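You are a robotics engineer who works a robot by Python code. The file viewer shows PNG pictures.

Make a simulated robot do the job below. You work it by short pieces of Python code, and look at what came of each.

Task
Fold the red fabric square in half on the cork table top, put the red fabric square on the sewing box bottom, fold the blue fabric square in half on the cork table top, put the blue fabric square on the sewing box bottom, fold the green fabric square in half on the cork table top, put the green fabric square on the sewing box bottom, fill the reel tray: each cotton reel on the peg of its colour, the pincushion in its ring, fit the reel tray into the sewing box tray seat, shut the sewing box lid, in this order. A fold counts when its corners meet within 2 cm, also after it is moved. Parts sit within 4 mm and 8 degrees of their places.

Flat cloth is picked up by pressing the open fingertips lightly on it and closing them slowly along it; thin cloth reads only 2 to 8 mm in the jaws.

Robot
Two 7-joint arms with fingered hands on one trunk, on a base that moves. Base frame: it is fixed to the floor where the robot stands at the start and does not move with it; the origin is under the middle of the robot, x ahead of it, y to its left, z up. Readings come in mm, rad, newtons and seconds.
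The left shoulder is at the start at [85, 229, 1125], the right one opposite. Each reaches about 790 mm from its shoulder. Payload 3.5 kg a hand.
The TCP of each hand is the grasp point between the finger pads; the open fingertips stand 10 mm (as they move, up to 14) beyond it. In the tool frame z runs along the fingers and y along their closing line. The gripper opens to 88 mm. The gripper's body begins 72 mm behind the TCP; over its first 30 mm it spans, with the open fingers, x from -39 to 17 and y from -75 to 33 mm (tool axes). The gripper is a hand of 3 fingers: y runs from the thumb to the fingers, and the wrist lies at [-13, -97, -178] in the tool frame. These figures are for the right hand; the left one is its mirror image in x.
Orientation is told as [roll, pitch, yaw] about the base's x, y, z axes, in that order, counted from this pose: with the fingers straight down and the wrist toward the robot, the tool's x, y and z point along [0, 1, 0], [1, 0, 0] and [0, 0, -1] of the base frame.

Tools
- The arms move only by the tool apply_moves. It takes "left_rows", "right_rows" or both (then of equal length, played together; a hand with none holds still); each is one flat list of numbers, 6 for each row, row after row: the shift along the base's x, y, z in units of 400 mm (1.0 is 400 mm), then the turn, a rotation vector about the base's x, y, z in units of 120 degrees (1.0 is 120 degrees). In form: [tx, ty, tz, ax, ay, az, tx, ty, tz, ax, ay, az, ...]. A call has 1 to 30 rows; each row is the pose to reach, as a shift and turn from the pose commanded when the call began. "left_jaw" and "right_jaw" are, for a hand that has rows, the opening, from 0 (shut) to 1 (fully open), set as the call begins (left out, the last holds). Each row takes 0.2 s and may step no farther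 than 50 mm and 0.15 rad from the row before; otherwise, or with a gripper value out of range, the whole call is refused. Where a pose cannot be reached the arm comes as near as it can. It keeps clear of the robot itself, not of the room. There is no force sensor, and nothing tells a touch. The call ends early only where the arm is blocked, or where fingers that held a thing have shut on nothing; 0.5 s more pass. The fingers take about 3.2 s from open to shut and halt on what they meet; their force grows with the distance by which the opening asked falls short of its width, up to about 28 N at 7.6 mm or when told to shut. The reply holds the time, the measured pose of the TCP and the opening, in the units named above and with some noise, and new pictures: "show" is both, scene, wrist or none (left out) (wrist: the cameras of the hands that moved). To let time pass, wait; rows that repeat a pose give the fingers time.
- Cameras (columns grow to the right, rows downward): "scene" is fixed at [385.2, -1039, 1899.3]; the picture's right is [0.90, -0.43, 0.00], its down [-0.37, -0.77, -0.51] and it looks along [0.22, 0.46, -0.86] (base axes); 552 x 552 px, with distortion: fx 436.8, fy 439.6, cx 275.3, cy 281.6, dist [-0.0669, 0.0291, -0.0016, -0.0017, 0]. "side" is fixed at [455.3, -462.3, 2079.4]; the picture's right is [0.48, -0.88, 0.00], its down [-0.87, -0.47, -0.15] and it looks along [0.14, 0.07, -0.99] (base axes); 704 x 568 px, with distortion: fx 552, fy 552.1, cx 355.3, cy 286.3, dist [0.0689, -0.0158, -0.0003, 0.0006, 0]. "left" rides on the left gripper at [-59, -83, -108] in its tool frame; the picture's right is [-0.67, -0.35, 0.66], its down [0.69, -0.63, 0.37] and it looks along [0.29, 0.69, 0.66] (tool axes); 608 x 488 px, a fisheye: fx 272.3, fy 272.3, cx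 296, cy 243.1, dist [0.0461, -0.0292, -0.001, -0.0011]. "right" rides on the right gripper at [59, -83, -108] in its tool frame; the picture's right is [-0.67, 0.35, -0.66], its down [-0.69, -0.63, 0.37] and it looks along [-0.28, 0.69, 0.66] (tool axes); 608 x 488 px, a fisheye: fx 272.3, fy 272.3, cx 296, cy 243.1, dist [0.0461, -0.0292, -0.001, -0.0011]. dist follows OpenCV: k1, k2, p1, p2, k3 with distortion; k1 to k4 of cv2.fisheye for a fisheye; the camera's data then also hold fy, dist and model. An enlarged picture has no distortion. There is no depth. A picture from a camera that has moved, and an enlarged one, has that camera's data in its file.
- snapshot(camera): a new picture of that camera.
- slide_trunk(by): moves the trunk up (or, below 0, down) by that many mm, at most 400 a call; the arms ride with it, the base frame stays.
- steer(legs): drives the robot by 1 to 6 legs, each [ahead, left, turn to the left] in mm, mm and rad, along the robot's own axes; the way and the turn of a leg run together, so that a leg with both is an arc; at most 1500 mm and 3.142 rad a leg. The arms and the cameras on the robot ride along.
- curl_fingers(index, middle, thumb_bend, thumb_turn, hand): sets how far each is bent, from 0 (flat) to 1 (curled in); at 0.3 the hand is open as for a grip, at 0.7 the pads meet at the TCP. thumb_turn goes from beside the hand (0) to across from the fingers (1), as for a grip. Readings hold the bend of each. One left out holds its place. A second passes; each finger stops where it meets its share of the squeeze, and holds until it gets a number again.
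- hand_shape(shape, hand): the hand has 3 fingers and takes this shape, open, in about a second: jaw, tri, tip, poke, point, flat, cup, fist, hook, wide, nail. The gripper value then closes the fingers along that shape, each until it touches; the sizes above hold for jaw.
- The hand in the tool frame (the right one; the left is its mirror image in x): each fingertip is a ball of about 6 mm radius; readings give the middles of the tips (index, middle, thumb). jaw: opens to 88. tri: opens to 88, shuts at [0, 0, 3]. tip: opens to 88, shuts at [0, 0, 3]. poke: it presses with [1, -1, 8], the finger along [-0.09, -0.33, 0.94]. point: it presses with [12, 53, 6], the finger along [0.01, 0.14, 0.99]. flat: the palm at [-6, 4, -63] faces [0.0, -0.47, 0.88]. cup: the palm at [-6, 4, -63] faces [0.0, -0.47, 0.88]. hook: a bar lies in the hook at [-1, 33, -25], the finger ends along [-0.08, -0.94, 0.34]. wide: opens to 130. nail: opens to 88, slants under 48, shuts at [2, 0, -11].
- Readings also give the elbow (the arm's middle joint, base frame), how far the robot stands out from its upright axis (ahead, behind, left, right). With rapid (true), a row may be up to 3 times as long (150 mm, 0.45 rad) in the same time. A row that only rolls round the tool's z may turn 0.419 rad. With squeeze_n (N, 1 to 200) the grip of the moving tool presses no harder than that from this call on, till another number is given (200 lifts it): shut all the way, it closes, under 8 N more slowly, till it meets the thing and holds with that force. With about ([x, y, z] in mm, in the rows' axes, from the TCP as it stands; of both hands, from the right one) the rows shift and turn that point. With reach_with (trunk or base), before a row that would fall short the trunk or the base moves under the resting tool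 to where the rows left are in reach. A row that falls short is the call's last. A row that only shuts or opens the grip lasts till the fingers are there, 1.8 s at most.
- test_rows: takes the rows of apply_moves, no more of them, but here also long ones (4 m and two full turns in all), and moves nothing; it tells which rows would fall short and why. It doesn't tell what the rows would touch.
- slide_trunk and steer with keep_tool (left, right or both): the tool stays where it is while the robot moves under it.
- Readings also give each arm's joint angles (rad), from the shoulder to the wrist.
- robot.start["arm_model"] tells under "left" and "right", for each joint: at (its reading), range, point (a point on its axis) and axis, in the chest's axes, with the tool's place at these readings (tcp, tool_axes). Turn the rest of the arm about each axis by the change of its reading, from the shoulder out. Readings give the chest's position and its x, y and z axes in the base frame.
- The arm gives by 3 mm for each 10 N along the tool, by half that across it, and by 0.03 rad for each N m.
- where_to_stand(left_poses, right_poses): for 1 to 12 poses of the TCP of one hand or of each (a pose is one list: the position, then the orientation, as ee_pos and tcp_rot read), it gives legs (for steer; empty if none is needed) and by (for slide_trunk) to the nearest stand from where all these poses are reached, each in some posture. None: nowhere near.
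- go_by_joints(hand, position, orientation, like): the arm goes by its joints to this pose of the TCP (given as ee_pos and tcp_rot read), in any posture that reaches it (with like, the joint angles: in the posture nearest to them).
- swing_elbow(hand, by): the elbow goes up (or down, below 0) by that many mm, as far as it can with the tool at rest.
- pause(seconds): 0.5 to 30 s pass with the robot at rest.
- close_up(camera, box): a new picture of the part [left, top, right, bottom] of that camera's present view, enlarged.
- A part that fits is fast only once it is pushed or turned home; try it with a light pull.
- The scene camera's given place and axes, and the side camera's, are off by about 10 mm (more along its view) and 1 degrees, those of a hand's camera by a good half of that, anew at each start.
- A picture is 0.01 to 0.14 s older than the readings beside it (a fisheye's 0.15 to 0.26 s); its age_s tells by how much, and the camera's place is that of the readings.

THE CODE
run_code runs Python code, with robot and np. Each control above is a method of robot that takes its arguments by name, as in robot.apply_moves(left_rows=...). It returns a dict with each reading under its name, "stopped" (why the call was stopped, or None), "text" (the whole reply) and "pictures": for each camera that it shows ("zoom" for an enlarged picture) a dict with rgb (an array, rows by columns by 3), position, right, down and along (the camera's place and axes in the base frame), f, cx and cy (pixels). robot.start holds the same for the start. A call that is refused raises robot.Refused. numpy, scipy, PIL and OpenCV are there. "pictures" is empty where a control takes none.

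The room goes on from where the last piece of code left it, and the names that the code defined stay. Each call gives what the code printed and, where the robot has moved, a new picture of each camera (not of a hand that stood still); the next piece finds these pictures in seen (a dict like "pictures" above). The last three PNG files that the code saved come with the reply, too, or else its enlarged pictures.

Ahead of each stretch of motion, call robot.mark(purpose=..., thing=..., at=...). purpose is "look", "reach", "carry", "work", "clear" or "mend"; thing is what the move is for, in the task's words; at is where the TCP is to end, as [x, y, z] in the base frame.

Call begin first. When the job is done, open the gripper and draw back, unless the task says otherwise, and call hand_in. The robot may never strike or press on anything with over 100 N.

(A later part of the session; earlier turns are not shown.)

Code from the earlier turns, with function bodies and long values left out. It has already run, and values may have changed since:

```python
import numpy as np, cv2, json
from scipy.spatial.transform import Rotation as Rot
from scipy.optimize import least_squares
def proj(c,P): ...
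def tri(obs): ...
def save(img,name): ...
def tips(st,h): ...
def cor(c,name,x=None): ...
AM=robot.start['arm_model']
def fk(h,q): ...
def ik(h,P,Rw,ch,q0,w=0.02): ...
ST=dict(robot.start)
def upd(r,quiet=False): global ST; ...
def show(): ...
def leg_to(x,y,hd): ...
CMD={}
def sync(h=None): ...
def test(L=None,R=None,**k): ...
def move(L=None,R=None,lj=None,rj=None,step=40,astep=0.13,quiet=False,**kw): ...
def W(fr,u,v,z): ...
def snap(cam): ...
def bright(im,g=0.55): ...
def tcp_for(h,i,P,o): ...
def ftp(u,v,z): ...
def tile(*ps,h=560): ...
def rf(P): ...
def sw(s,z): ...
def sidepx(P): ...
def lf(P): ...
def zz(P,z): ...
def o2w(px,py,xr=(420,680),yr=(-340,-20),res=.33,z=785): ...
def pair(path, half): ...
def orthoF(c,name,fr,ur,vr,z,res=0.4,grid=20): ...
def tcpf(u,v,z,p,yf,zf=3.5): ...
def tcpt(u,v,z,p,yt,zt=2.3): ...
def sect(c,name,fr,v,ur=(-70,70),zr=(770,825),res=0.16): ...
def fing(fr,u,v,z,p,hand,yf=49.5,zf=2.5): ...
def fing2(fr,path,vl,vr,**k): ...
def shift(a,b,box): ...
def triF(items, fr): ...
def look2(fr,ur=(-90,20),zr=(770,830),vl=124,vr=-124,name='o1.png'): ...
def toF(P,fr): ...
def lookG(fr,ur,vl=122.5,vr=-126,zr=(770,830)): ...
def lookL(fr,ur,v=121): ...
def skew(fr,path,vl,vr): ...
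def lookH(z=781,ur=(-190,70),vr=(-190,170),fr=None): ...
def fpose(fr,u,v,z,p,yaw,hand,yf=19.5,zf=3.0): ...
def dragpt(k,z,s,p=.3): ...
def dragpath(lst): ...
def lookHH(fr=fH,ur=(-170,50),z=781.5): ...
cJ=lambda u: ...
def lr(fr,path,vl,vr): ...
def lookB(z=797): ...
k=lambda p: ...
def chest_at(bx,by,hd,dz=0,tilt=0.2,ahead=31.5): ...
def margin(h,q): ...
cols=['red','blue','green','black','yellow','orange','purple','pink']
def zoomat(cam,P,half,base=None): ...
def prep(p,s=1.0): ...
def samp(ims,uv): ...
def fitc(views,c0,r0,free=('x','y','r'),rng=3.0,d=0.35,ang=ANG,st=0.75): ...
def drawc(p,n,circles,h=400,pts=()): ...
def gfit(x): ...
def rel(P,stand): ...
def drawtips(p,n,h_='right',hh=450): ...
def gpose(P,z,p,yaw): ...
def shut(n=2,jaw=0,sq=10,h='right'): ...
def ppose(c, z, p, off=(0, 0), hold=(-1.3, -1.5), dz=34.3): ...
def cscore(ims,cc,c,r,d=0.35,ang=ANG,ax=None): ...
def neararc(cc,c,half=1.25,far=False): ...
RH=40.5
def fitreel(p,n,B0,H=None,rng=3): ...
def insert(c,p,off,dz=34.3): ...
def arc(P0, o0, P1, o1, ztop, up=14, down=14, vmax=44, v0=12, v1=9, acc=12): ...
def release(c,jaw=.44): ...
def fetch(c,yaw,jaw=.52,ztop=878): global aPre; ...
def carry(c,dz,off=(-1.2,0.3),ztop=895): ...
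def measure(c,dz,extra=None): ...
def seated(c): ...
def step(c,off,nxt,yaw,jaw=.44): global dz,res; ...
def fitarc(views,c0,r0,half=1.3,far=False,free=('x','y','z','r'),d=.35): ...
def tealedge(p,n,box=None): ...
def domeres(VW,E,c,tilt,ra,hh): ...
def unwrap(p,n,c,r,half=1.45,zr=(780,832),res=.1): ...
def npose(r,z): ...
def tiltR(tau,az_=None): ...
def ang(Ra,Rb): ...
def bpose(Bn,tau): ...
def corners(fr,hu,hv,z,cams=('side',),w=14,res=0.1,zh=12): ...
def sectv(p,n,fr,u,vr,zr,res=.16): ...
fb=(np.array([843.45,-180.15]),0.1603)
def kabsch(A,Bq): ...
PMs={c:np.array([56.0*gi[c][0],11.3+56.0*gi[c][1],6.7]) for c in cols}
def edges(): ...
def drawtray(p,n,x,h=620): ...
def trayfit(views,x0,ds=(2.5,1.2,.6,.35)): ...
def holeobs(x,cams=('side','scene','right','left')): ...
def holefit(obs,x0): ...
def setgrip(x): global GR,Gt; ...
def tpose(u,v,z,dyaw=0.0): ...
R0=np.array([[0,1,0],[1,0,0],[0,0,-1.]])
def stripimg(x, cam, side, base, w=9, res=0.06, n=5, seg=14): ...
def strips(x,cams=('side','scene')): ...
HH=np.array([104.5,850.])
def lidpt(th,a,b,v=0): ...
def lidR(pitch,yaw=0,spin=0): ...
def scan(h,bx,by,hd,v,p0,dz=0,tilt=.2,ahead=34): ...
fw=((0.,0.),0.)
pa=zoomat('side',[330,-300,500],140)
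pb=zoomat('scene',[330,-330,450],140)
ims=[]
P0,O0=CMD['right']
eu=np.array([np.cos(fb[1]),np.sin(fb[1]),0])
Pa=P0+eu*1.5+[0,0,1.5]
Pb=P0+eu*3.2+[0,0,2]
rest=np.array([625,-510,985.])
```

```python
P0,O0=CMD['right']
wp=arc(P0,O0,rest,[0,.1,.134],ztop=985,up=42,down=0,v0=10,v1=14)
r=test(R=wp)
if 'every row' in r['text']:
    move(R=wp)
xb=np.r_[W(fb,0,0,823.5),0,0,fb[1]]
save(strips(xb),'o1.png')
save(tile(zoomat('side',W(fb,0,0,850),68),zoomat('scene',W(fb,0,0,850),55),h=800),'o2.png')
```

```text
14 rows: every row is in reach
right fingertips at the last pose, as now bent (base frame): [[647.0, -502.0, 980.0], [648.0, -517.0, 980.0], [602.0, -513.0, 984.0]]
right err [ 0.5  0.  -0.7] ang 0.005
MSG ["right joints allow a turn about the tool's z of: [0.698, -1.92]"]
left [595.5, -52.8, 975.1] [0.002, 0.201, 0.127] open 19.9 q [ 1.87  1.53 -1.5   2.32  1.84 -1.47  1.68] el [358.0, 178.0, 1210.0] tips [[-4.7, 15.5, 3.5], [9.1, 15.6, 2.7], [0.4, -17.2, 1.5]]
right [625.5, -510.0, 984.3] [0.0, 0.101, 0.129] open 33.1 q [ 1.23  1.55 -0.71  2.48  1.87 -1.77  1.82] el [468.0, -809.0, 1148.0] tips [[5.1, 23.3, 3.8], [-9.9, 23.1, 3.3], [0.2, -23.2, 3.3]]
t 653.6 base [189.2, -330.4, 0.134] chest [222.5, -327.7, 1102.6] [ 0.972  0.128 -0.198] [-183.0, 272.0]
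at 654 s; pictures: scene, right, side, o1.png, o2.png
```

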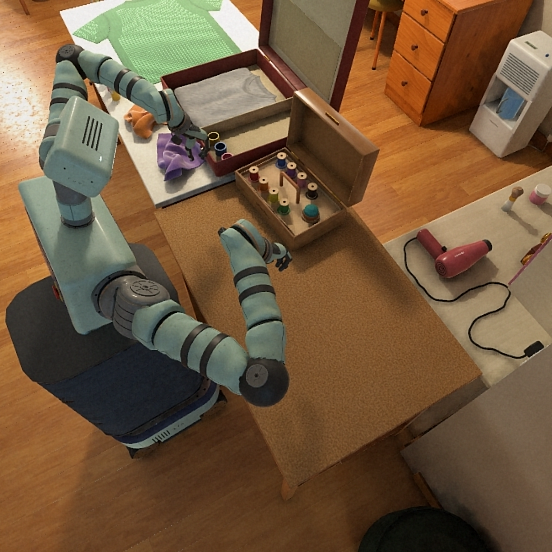

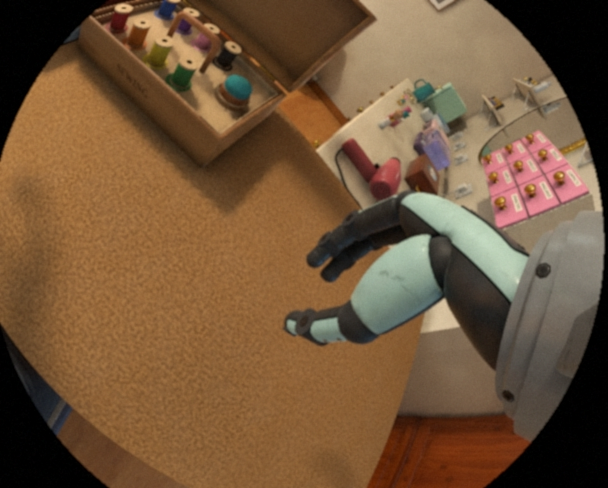

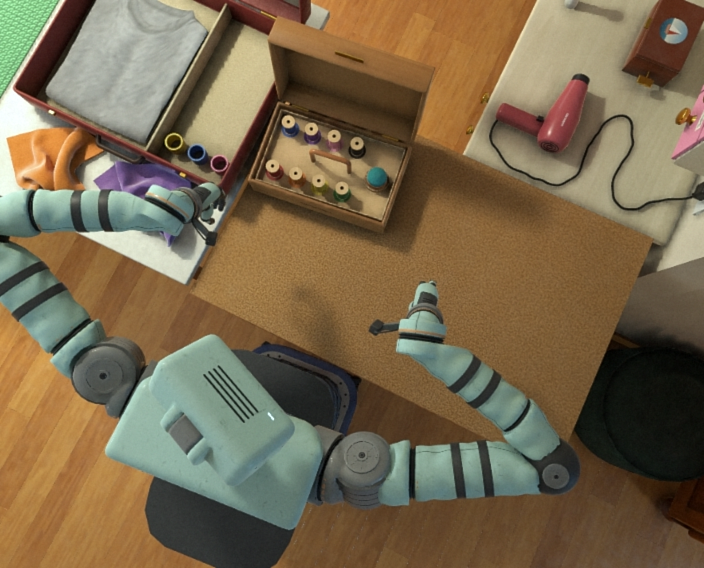

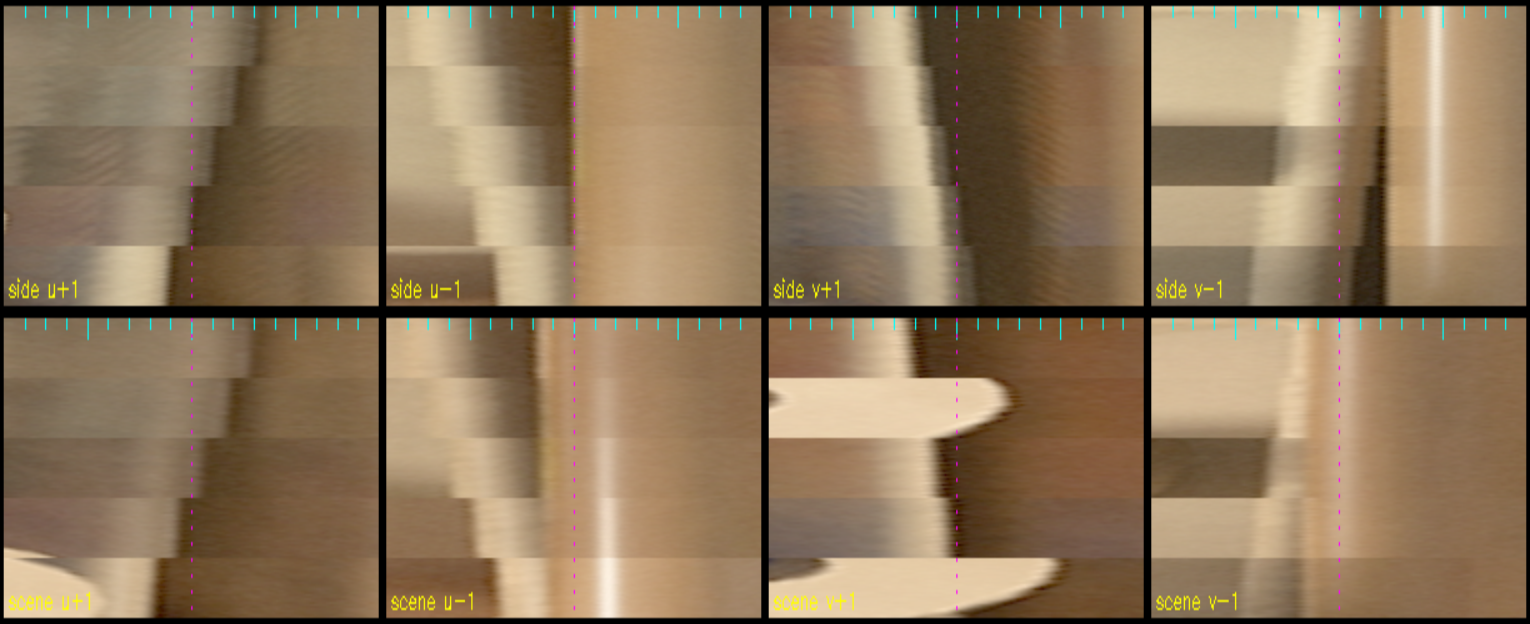

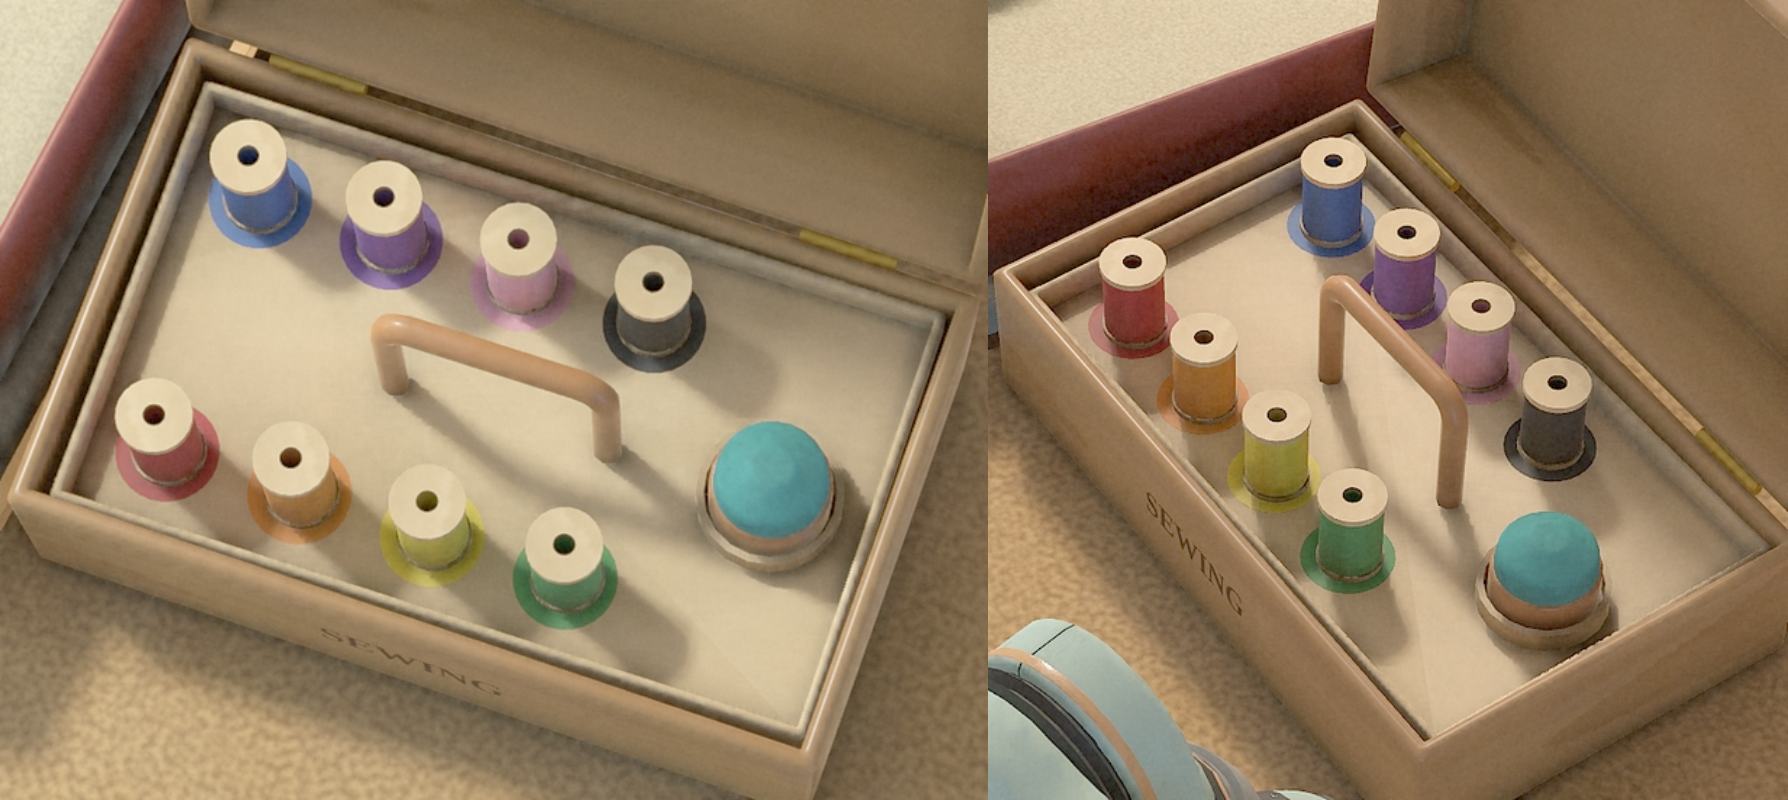

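```python
xs_=np.r_[W(fb,1.0,-.7,823.3),0,0,fb[1]+.014]
R_=Rot.from_euler('xyz',xs_[3:6]); bs={c:snap(c) for c in ('side','scene')}
for c in cols:
    T0=R_.apply(PMs[c]+[0,0,RH])+xs_[:3]
    vs=[(zoomat(cam,T0,{'side':14,'scene':12}[cam],bs[cam]),cam) for cam in bs]
    t,rr,s1=fitc(vs,T0,4.5,free=('x','y','z'),rng=3.0,d=.3,st=.6)
    print(c,np.round(R_.inv().apply(t-T0),1),round(float(s1),2))
pc=R_.apply([0,-118,25])+xs_[:3]
save(tile(zoomat('side',pc,18),zoomat('scene',pc,15),zoomat('right',pc,30),h=560),'o1.png')
def scan2(h,bx,by,hd,v):
    ch=chest_at(bx,by,hd,3,.2,34); q=np.array(ST[h+'_joint angles']); out=[]
    seq=[(lidpt(95.6,245,21,v),-4)]+[(lidpt(th,217,21,v),p) for th,p in ((95.6,-.4),(80,-16),(60,-36),(42,-54),(20,-58),(0,-60))]
    for P,p in seq:
        q,e,el=ik(h,P,lidR(p),ch,q); out.append('%.0f/%.2f/%.2f'%(e,q[3],margin(h,q)))
    return ' '.join(out)+' el '+str(el.round())
for b in ((200,-345,-.15),(205,-345,-.2),(205,-345,-.25),(205,-370,-.2),(205,-320,-.25),(205,-330,-.3)):
    print(b,scan2('left',*b,8))
```

```text
red [ 0.5 -1.7 -3. ] 1.39
blue [ 0.7 -0.8 -3.3] 1.35
green [ 0.9 -2.  -2.1] 1.37
black [ 0.9 -0.8 -2.3] 1.33
yellow [ 0.7 -2.1 -2.4] 1.3
orange [ 0.7 -2.1 -2.7] 1.36
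purple [ 1.1 -1.1 -2.9] 1.35
pink [ 1.2 -1.  -2.7] 1.24
(200, -345, -0.15) 0/0.69/0.66 0/0.65/0.62 0/1.49/1.02 0/2.03/0.48 0/2.27/0.24 0/2.31/0.20 0/2.17/0.34 el [324. -21. 809.]
(205, -345, -0.2) 0/0.87/0.84 0/0.85/0.81 0/1.58/0.94 0/2.10/0.42 0/2.33/0.18 0/2.36/0.15 0/2.22/0.30 el [323. -20. 811.]
(205, -345, -0.25) 0/0.97/0.94 0/0.95/0.91 0/1.63/0.88 0/2.14/0.37 0/2.37/0.14 0/2.40/0.11 0/2.25/0.27 el [323. -20. 814.]
(205, -370, -0.2) 0/0.88/0.84 0/0.85/0.81 0/1.58/0.93 0/2.11/0.40 0/2.35/0.16 0/2.38/0.13 0/2.24/0.28 el [309. -35. 815.]
(205, -320, -0.25) 0/0.96/0.93 0/0.94/0.90 0/1.62/0.89 0/2.12/0.39 0/2.35/0.16 0/2.37/0.14 0/2.22/0.29 el [338.  -7. 809.]
(205, -330, -0.3) 0/1.05/1.02 0/1.03/1.00 0/1.68/0.83 0/2.18/0.34 0/2.40/0.11 0/2.42/0.09 0/2.26/0.25 el [331. -11. 814.]
at 654 s; pictures: o1.png
```

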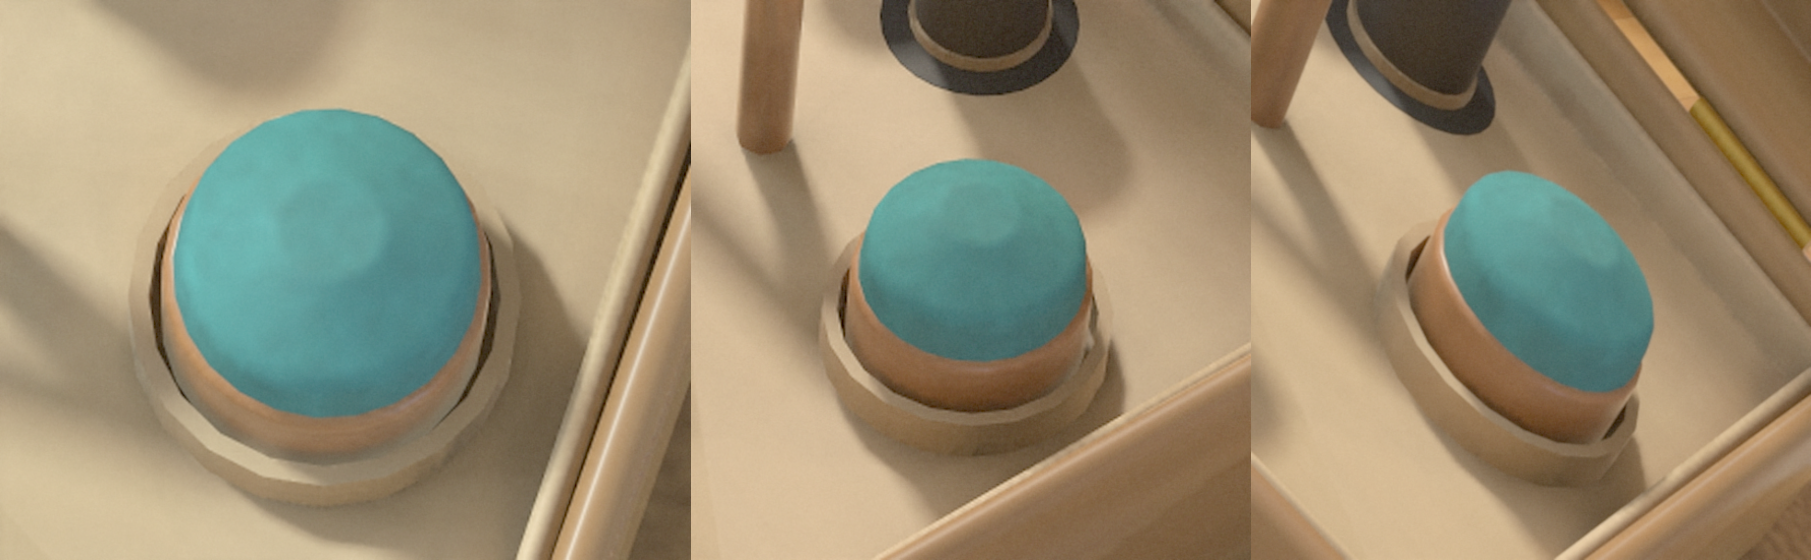

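```python
def ikz(h,P,Rw,ch,q0,ez):
    cp,cR=ch; Pl=cR.T@(np.array(P)-cp); Rl=cR.T@Rw; rg=np.array(AM[h]['range'])
    def f(q):
        p,R,pts=fk(h,q); return np.r_[(p-Pl),Rot.from_matrix(R@Rl.T).as_rotvec()*300,.05*((cR@pts[3]+cp)[2]-ez),.02*(q-q0)]
    s=least_squares(f,np.clip(q0,rg[:,0]+.03,rg[:,1]-.03),bounds=(rg[:,0]+.02,rg[:,1]-.02))
    p,R,pts=fk(h,s.x); return s.x,np.linalg.norm(s.fun[:6]),pts@cR.T+cp
ch=chest_at(200,-345,-.15,3,.2,34)
for ez in (1200,1100,1000,920):
    q=np.array(ST['left_joint angles']); print('ez',ez)
    for th,p in ((95.6,-.4),(70,-26),(42,-54),(20,-57),(0,-58)):
        q,e,pts=ikz('left',lidpt(th,217,21,8),lidR(p),ch,q,ez); print('  ',th,'%.1f'%e,np.round(q,2),'m %.2f'%margin('left',q),pts[3].round(),pts[5].round())
```

```text
ez 1200
   95.6 0.0 [ 1.95  0.84 -1.61  0.66  1.93 -1.32  0.96] m 0.63 [ 614.  -75. 1200.] [ 888. -152. 1241.]
   70 0.0 [ 1.85  1.3  -1.51  1.82  1.14 -1.41  1.89] m 0.69 [ 557.   53. 1200.] [ 727. -178. 1178.]
   42 0.0 [ 1.93  1.23 -2.03  2.3   0.7  -2.11  2.89] m 0.11 [ 569.   36. 1200.] [ 600. -199. 1037.]
   20 0.6 [ 1.43  1.14 -1.75  2.35  0.6  -2.49  2.98] m 0.02 [ 575.   48. 1091.] [ 550. -206.  960.]
   0 0.7 [ 1.15  1.02 -1.69  2.22  0.37 -2.53  2.98] m 0.02 [ 561.   44. 1014.] [ 530. -209.  884.]
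ez 1100
   95.6 0.1 [ 1.64  0.43  0.31  0.65  0.43 -1.8   0.73] m 0.62 [ 631. -140. 1114.] [ 888. -152. 1241.]
   70 0.0 [ 1.35  1.15 -0.79  1.8   1.08 -1.71  1.69] m 0.71 [ 573.   52. 1100.] [ 727. -178. 1178.]
   42 0.0 [ 1.33  1.27 -1.32  2.31  0.51 -2.05  2.46] m 0.21 [ 553.   78. 1100.] [ 600. -199. 1037.]
   20 0.1 [ 1.42  1.14 -1.74  2.35  0.6  -2.5   2.98] m 0.02 [ 575.   48. 1090.] [ 550. -207.  960.]
   0 0.3 [ 1.15  1.02 -1.69  2.22  0.37 -2.53  2.98] m 0.02 [ 561.   44. 1014.] [ 530. -210.  883.]
ez 1000
   95.6 0.7 [ 1.64  0.43  0.31  0.66  0.43 -1.8   0.74] m 0.63 [ 631. -140. 1112.] [ 887. -152. 1241.]
   70 0.0 [ 1.1   0.78 -0.27  1.79  0.9  -1.95  1.41] m 0.72 [ 584.   -4. 1000.] [ 727. -178. 1178.]
   42 0.0 [ 0.89  1.08 -0.77  2.29  0.3  -1.91  2.03] m 0.22 [ 528.   77. 1000.] [ 600. -199. 1037.]
   20 0.0 [ 0.93  1.1  -1.17  2.35  0.18 -2.18  2.41] m 0.17 [ 528.   77. 1000.] [ 550. -207.  960.]
   0 0.0 [ 1.06  1.03 -1.59  2.22  0.26 -2.45  2.86] m 0.14 [ 550.   52. 1000.] [ 530. -210.  883.]
ez 920
   95.6 1.2 [ 1.63  0.43  0.31  0.67  0.44 -1.81  0.74] m 0.63 [ 631. -140. 1110.] [ 887. -152. 1240.]
   70 0.0 [ 1.1   0.17  0.27  1.79  0.37 -1.95  0.77] m 0.57 [ 575. -157.  935.] [ 727. -178. 1178.]
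   42 0.0 [ 0.67  0.82 -0.47  2.28  0.11 -1.74  1.64] m 0.23 [501.  45. 920.] [ 600. -199. 1037.]
   20 0.0 [ 0.59  0.91 -0.78  2.33 -0.12 -1.86  1.97] m 0.18 [476.  68. 920.] [ 550. -207.  960.]
   0 0.0 [ 0.61  0.93 -1.07  2.21 -0.24 -1.97  2.27] m 0.30 [475.  70. 920.] [ 530. -210.  883.]
at 654 s; pictures: none, as the robot has not moved
```

```python
robot.mark(purpose='reach',thing='sewing box lid',at=[float(v) for v in lidpt(95.6,217,21,8)])
r=upd(robot.steer(legs=[leg_to(200,-345,-.15)]),quiet=True); print(r['stopped']); sync(); show()
pa=zoomat('side',W(fb,145,0,1058),20); pb=zoomat('scene',W(fb,145,0,1058),14)
print(pa['rgb'].shape,pb['rgb'].shape)
save(np.hstack([np.pad(bright(pa['rgb']).astype(np.uint8),((0,0),(0,0),(0,0)))[:552],bright(pb['rgb']).astype(np.uint8)]),'o1.png')
```

```text
None
left [668.5, -191.8, 975.0] [0.0, 0.201, -0.159] open 19.9 q [ 1.87  1.53 -1.5   2.32  1.84 -1.47  1.68] el [506.0, 96.0, 1210.0] tips [[-4.7, 15.5, 3.5], [9.1, 15.6, 2.7], [0.4, -17.2, 1.5]]
right [568.2, -639.0, 985.3] [-0.002, 0.099, -0.155] open 33.1 q [ 1.23  1.55 -0.71  2.48  1.87 -1.77  1.82] el [333.0, -882.0, 1148.0] tips [[5.1, 23.3, 3.8], [-9.9, 23.1, 3.3], [0.2, -23.2, 3.3]]
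t 655.0 base [198.7, -346.3, -0.156] chest [233.0, -350.1, 1102.6] [ 0.968 -0.152 -0.198] [-182.0, 272.0]
(570, 704, 3) (552, 552, 3)
at 655 s; pictures: scene, right, left, side, o1.png
```

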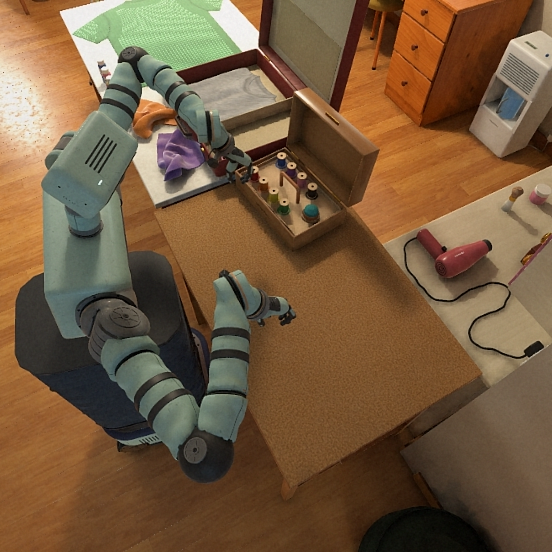

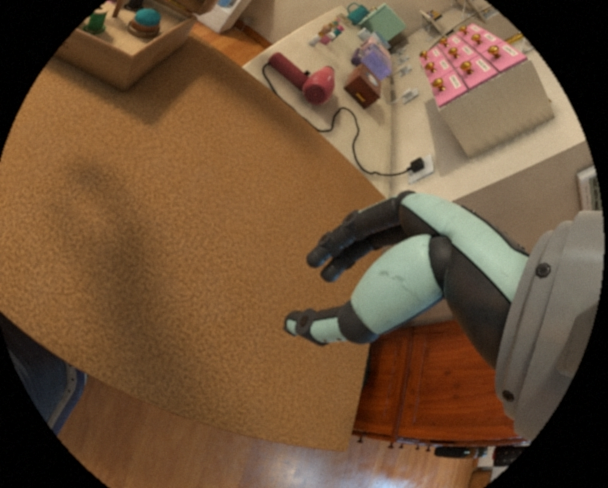

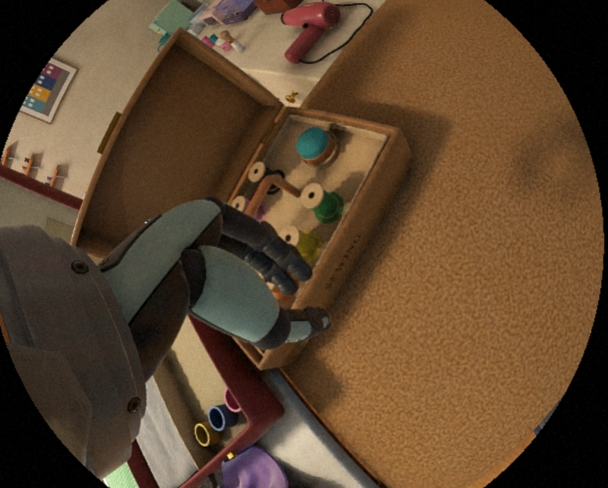

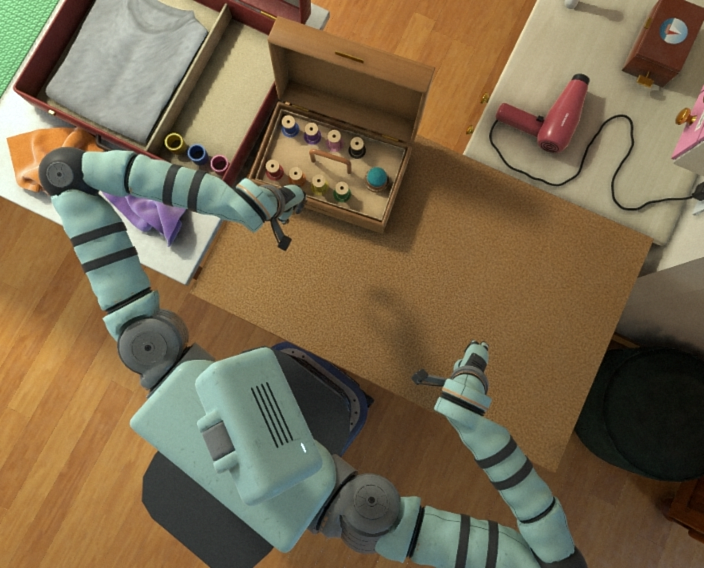

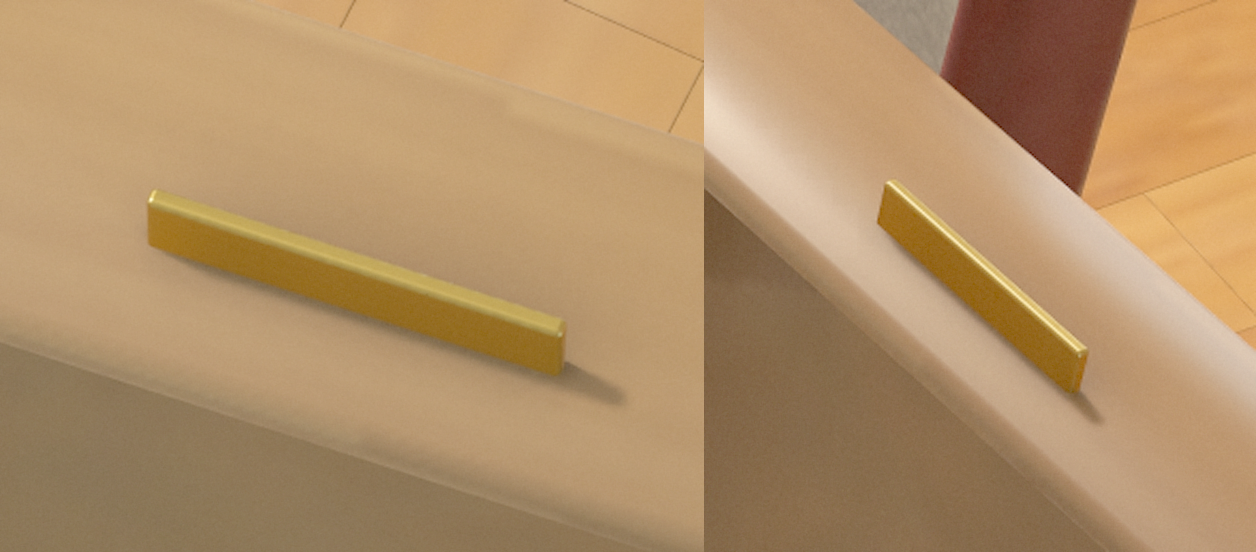

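```python
tp={'nbl':((149,244),(174,223)),'nbr':((560,376),(368,394)),'ntl':((149,202),(180,186)),'ntr':((561,335),(375,354)),'ftl':((156,190),(190,180)),'ftr':((567,320),(384,348))}
def ab(P,th=95.6):
    q_=toF(P,fb); d=np.array([q_[0],q_[2]])-HH; t=np.radians(th); return np.array([d@[-np.cos(t),np.sin(t)],d@[np.sin(t),np.cos(t)],q_[1]])
for k_,(a,b) in tp.items():
    P,e=tri([(cor(pa,'side'),np.array([a],float)),(cor(pb,'scene'),np.array([b],float))]); print(k_,toF(P,fb),ab(P).round(1),e.round(2))
P0,O0=CMD['left']; P1=lidpt(95.6,238,21.5,4); O1=lidR(-.4)
# rise first, cross over the lid's edge well above it
ts=[.06,.16,.29,.43,.57,.70,.81,.90,.96,1.]
C1=P0+np.array([70,0,120.]); C2=P1+np.array([-70,-11,40.])
rv=(Rot.from_matrix(O1)*Rot.from_matrix(O0).inv()).as_rotvec()
tt=np.linspace(0,1,300)[:,None]; cv=(1-tt)**3*P0+3*(1-tt)**2*tt*C1+3*(1-tt)*tt**2*C2+tt**3*P1
s=np.r_[0,np.cumsum(np.linalg.norm(np.diff(cv,axis=0),axis=1))]
v_=np.array([14,28,40,45,45,45,45,40,30,18,8.]); ss=np.cumsum(v_)/v_.sum()*s[-1]
wp=[]
for x in ss:
    f=min(1,x/s[-1]*1.1); f=f*f*(3-2*f)
    wp.append((np.array([np.interp(x,s,cv[:,k]) for k in range(3)]),(Rot.from_rotvec(rv*f)*Rot.from_matrix(O0)).as_matrix(),50))
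for w_ in wp: print(toF(w_[0],fb))
r=test(L=wp)
```

```text
nbl [ 144.4   30.6 1053.2] [206.1  19.9  30.6] [0.15 0.15]
nbr [ 144.   -29.3 1054. ] [206.9  19.4 -29.3] [0.21 0.21]
ntl [ 145.3   30.8 1061.2] [214.2  20.   30.8] [0.21 0.21]
ntr [ 144.6  -29.  1062.8] [215.7  19.1 -29. ] [0.03 0.03]
ftl [ 146.9   30.2 1062.1] [215.2  21.5  30.2] [0.03 0.03]
ftr [ 146.6  -29.2 1063.3] [216.4  21.1 -29.2] [0. 0.]
[-166.9   15.3  987.2]
[-149.2   13.2 1009.9]
[-119.1   10.7 1038. ]
[ -80.3    8.5 1063.2]
[ -37.9    6.9 1082.1]
[   6.7    5.7 1094.7]
[  52.7    4.8 1101. ]
[  93.9    4.3 1100.3]
[ 124.3    4.1 1094.8]
[ 141.8    4.  1088.5]
[ 149.1    4.  1084.8]
11 rows: every row is in reach
left fingertips at the last pose, as now bent (base frame): [[1007.0, -156.0, 1082.0], [1003.0, -142.0, 1082.0], [973.0, -156.0, 1083.0]]
at 655 s; pictures: scene, side
```

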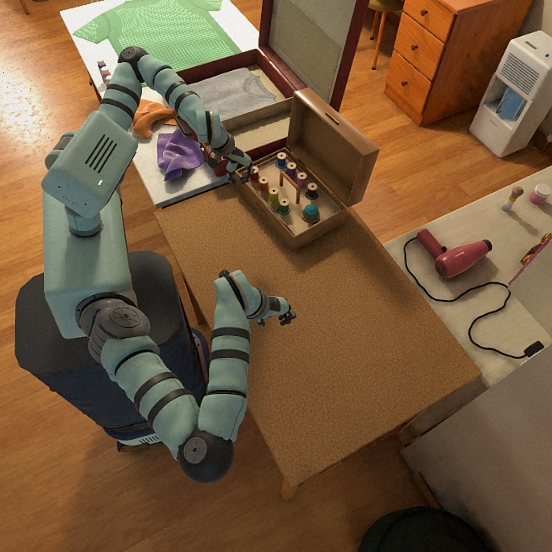

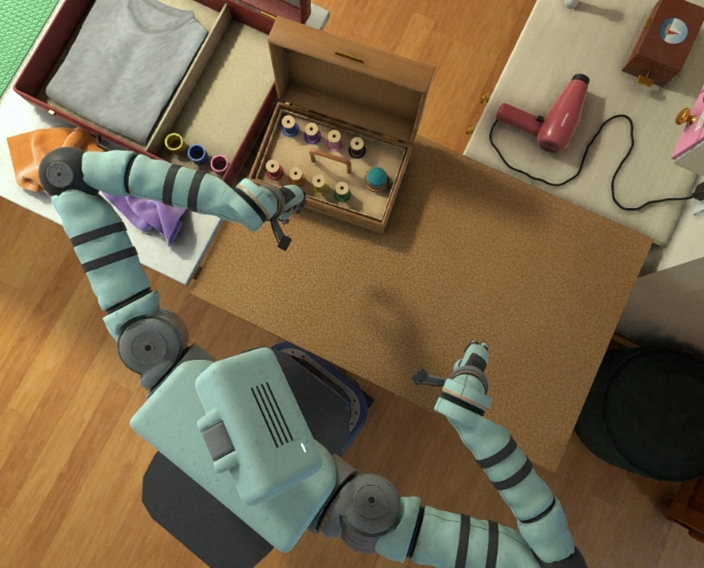

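```python
move(L=wp)
print(ab(ST['left_ee_pos']),[ab(t).round(1) for t in tips(ST,'left')])
def lidlook(th,a=214,b=21,name='o1.png'):
    P=lidpt(th,a,b,4); ims=[]
    for cam,hf in (('scene',16),('side',22),('left',70),('right',24)):
        if cam=='right':
            uv=proj(cor(snap(cam),cam),P[None])[0]
            if np.hypot(uv[0]-296,uv[1]-243)>285 or not (15<uv[1]<470): continue
        p=zoomat(cam,P,hf); cc=cor(p,cam); im=np.ascontiguousarray(bright(p['rgb']).astype(np.uint8))
        for t in tips(ST,'left'):
            q=proj(cc,np.array(t)[None])[0]; cv2.drawMarker(im,(int(q[0]),int(q[1])),(255,0,255),cv2.MARKER_CROSS,9,1)
        for aa in (206.3,216.3):
            for vv in (-29.5,30.5):
                q=proj(cc,lidpt(th,aa,19.5,vv)[None])[0]
                if np.all(np.abs(q)<3000): cv2.drawMarker(im,(int(q[0]),int(q[1])),(0,255,255),cv2.MARKER_CROSS,9,1)
        ims.append(cv2.resize(im,(int(im.shape[1]*560/im.shape[0]),560)))
    if len(ims)==4:
        r1=np.hstack(ims[:2]); r2=np.hstack(ims[2:]); w=max(r1.shape[1],r2.shape[1]); im=np.vstack([np.pad(r,((0,0),(0,w-r.shape[1]),(0,0))) for r in (r1,r2)])
    else: im=np.hstack(ims)
    save(im,name)
lidlook(95.6,222)
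```

```text
left err [-0.422 -0.601  0.034] ang 0.001
MSG ["left joints allow a turn about the tool's z of: [0.349, -0.349]"]
left [989.6, -153.0, 1084.8] [0.0, -0.007, 0.161] open 19.9 q [ 1.92  0.82 -1.35  0.6   1.79 -1.46  0.96] el [616.0, -85.0, 1196.0] tips [[-4.7, 15.5, 3.5], [9.1, 15.6, 2.7], [0.4, -17.2, 1.5]]
right [568.4, -640.0, 985.0] [0.0, 0.099, -0.155] open 33.1 q [ 1.23  1.56 -0.71  2.48  1.87 -1.77  1.82] el [333.0, -882.0, 1149.0] tips [[5.1, 23.3, 3.8], [-9.9, 23.1, 3.3], [0.2, -23.2, 3.3]]
t 658.6 base [198.8, -346.3, -0.156] chest [234.0, -351.5, 1102.6] [ 0.968 -0.151 -0.199] [-182.0, 272.0]
[237.983  20.977   3.5  ] [array([236.1,  36.7,  -1.2]), array([236.9,  36.8,  12.6]), array([234.7,   4. ,   3.9])]
at 659 s; pictures: scene, left, side, o1.png
```

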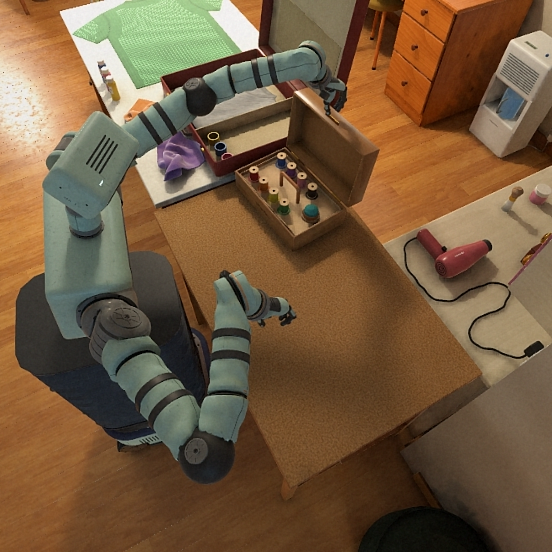

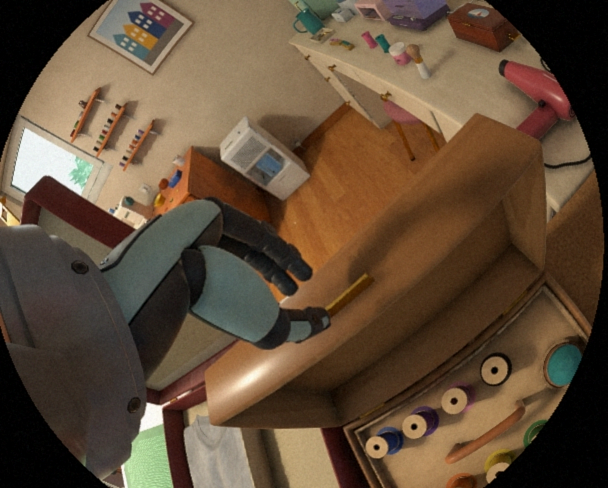

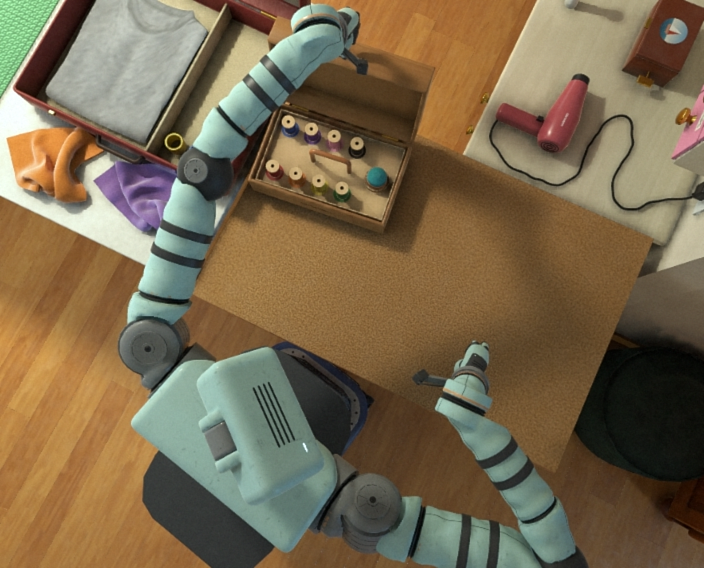

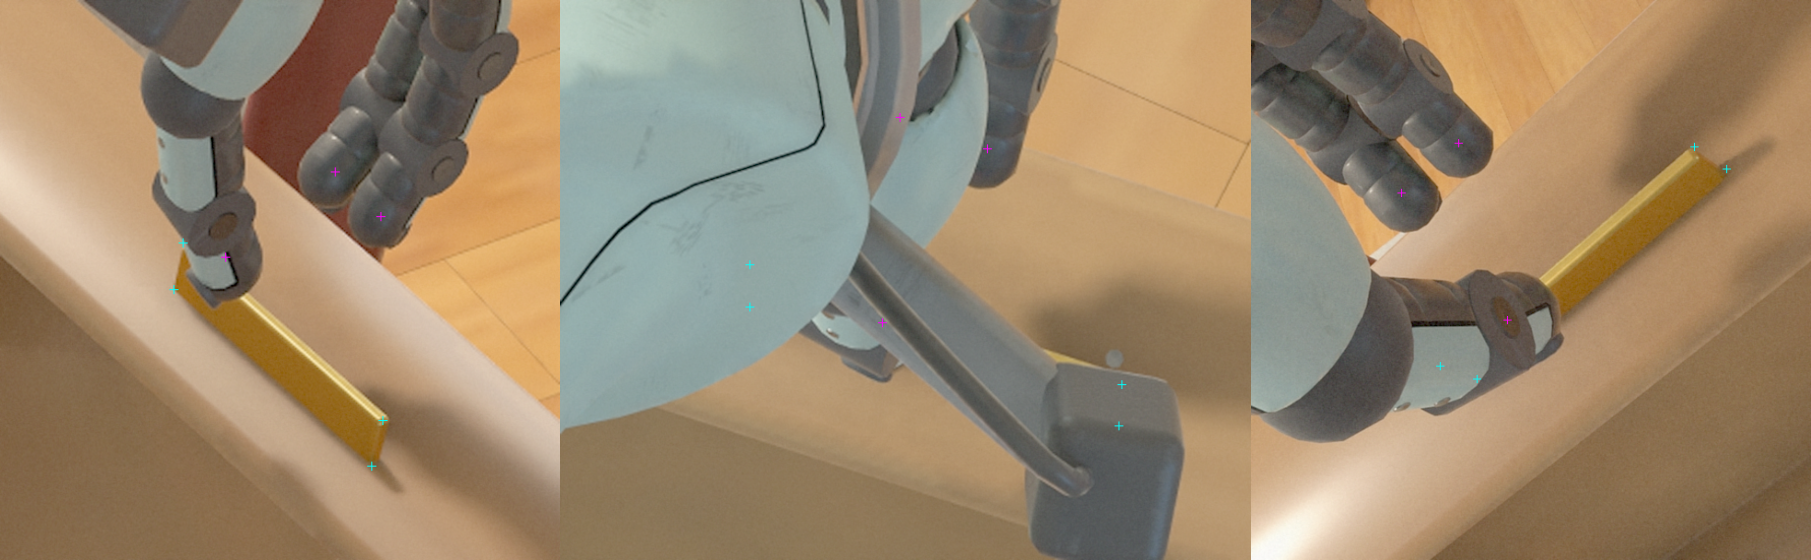

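```python
wp=[(lidpt(95.6,a,22,3),lidR(-.4),40) for a in (231,224,219.5,217.2)]
move(L=wp,lj=.16,quiet=True)
print(ST['left_opening'],ST['left_fingertips'],ab(ST['left_ee_pos']),[ab(t).round(1) for t in tips(ST,'left')])
lidlook(95.6,214)
p=zoomat('scene',lidpt(95.6,214,21,3),12)
save(sect(p,'scene',fb,3,(120,175),(1040,1085),res=.07),'o2.png')
```

```text
left err [ 0.031 -0.669  0.583] ang 0.001
MSG ["left joints allow a turn about the tool's z of: [0.524, -0.349]"]
15.2 [[-4.2, 13.0, 3.0], [8.7, 13.2, 3.1], [-0.1, -11.6, 0.5]] [217.772  21.853   2.3  ] [array([216.2,  35.1,  -1.9]), array([216.1,  35.3,  11. ]), array([216. ,  10.4,   2.2])]
at 660 s; pictures: scene, left, side, o1.png, o2.png
```

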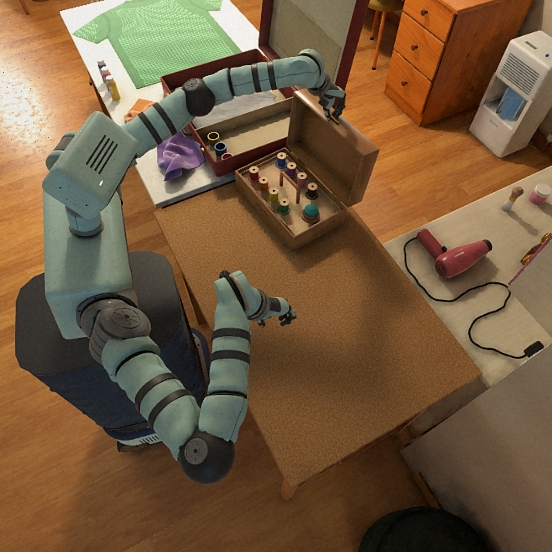

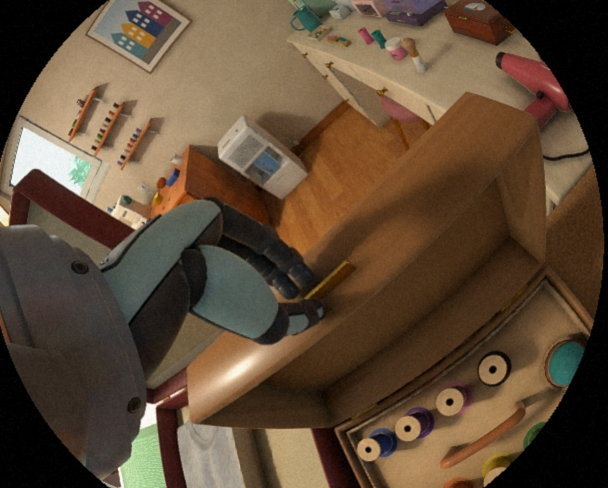

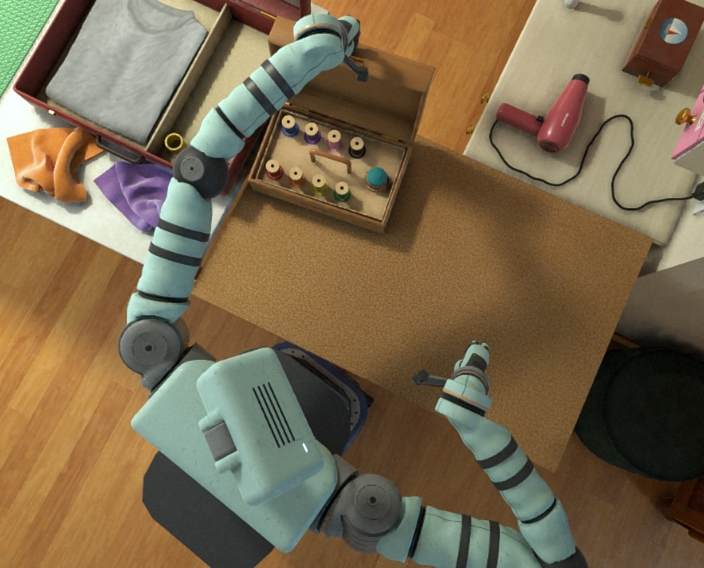

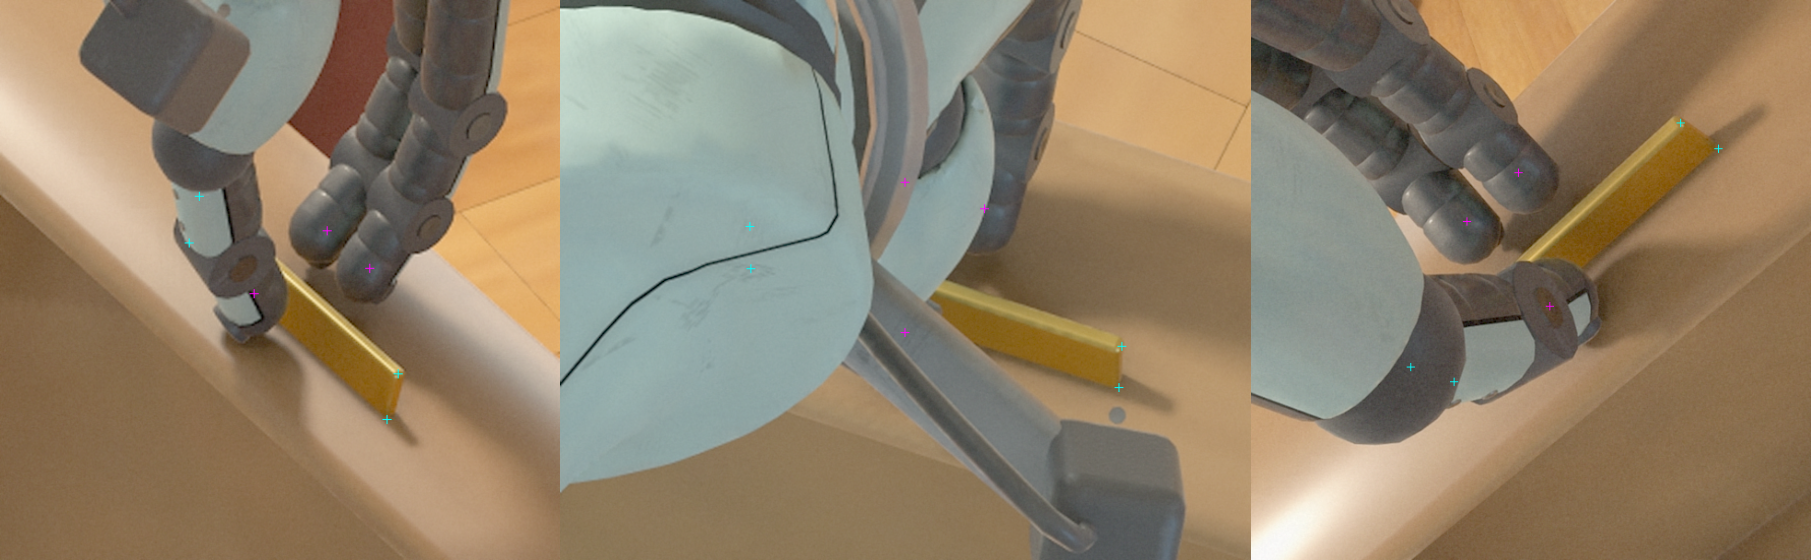

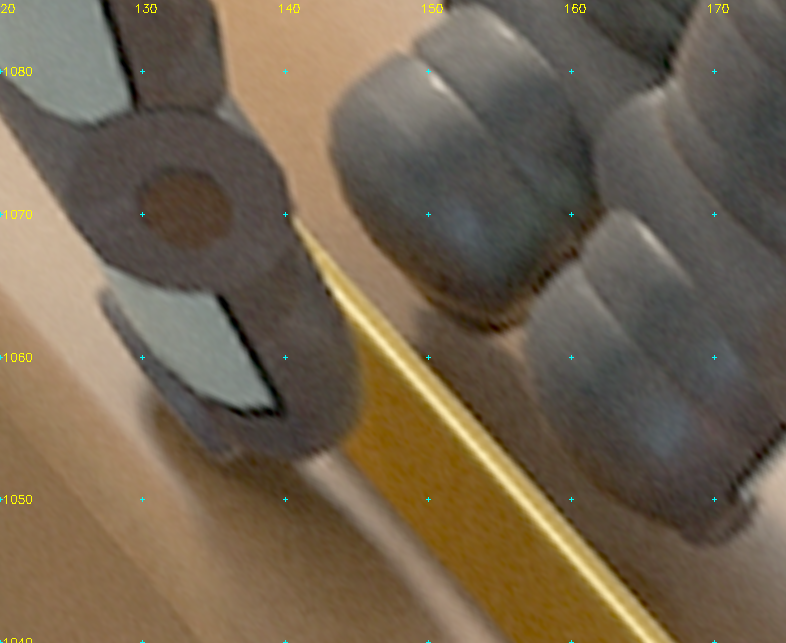

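```python
robot.mark(purpose='work',thing='sewing box lid',at=[float(v) for v in lidpt(0,217,21,3)])
GA,GB=216.6,21.2
wp=[(lidpt(95.6,GA,GB,3),lidR(-.4),40)]*3
move(L=wp,lj=0,squeeze_n=12,quiet=True)
print(ST['left_opening'],ST['left_fingertips'],ST['left_bend'],ab(ST['left_ee_pos']),[ab(t).round(1) for t in tips(ST,'left')])
lidlook(95.6,214)
p=zoomat('scene',lidpt(95.6,214,21,3),12)
save(sect(p,'scene',fb,3,(120,175),(1040,1085),res=.07),'o2.png')
```

```text
left err [ 0.075 -1.333  1.303] ang 0.001
MSG ["left joints allow a turn about the tool's z of: [0.524, -0.349]"]
0.0 [[-3.5, 4.2, 3.2], [10.2, 3.9, 3.8], [-0.2, -7.1, 3.1]] [0.7, 0.7, 0.69, 1.0] [217.883  20.938   1.7  ] [array([215.1,  25.4,  -1.8]), array([214.5,  25.2,  11.9]), array([214.1,  14.2,   1.5])]
at 662 s; pictures: scene, left, side, o1.png, o2.png
```

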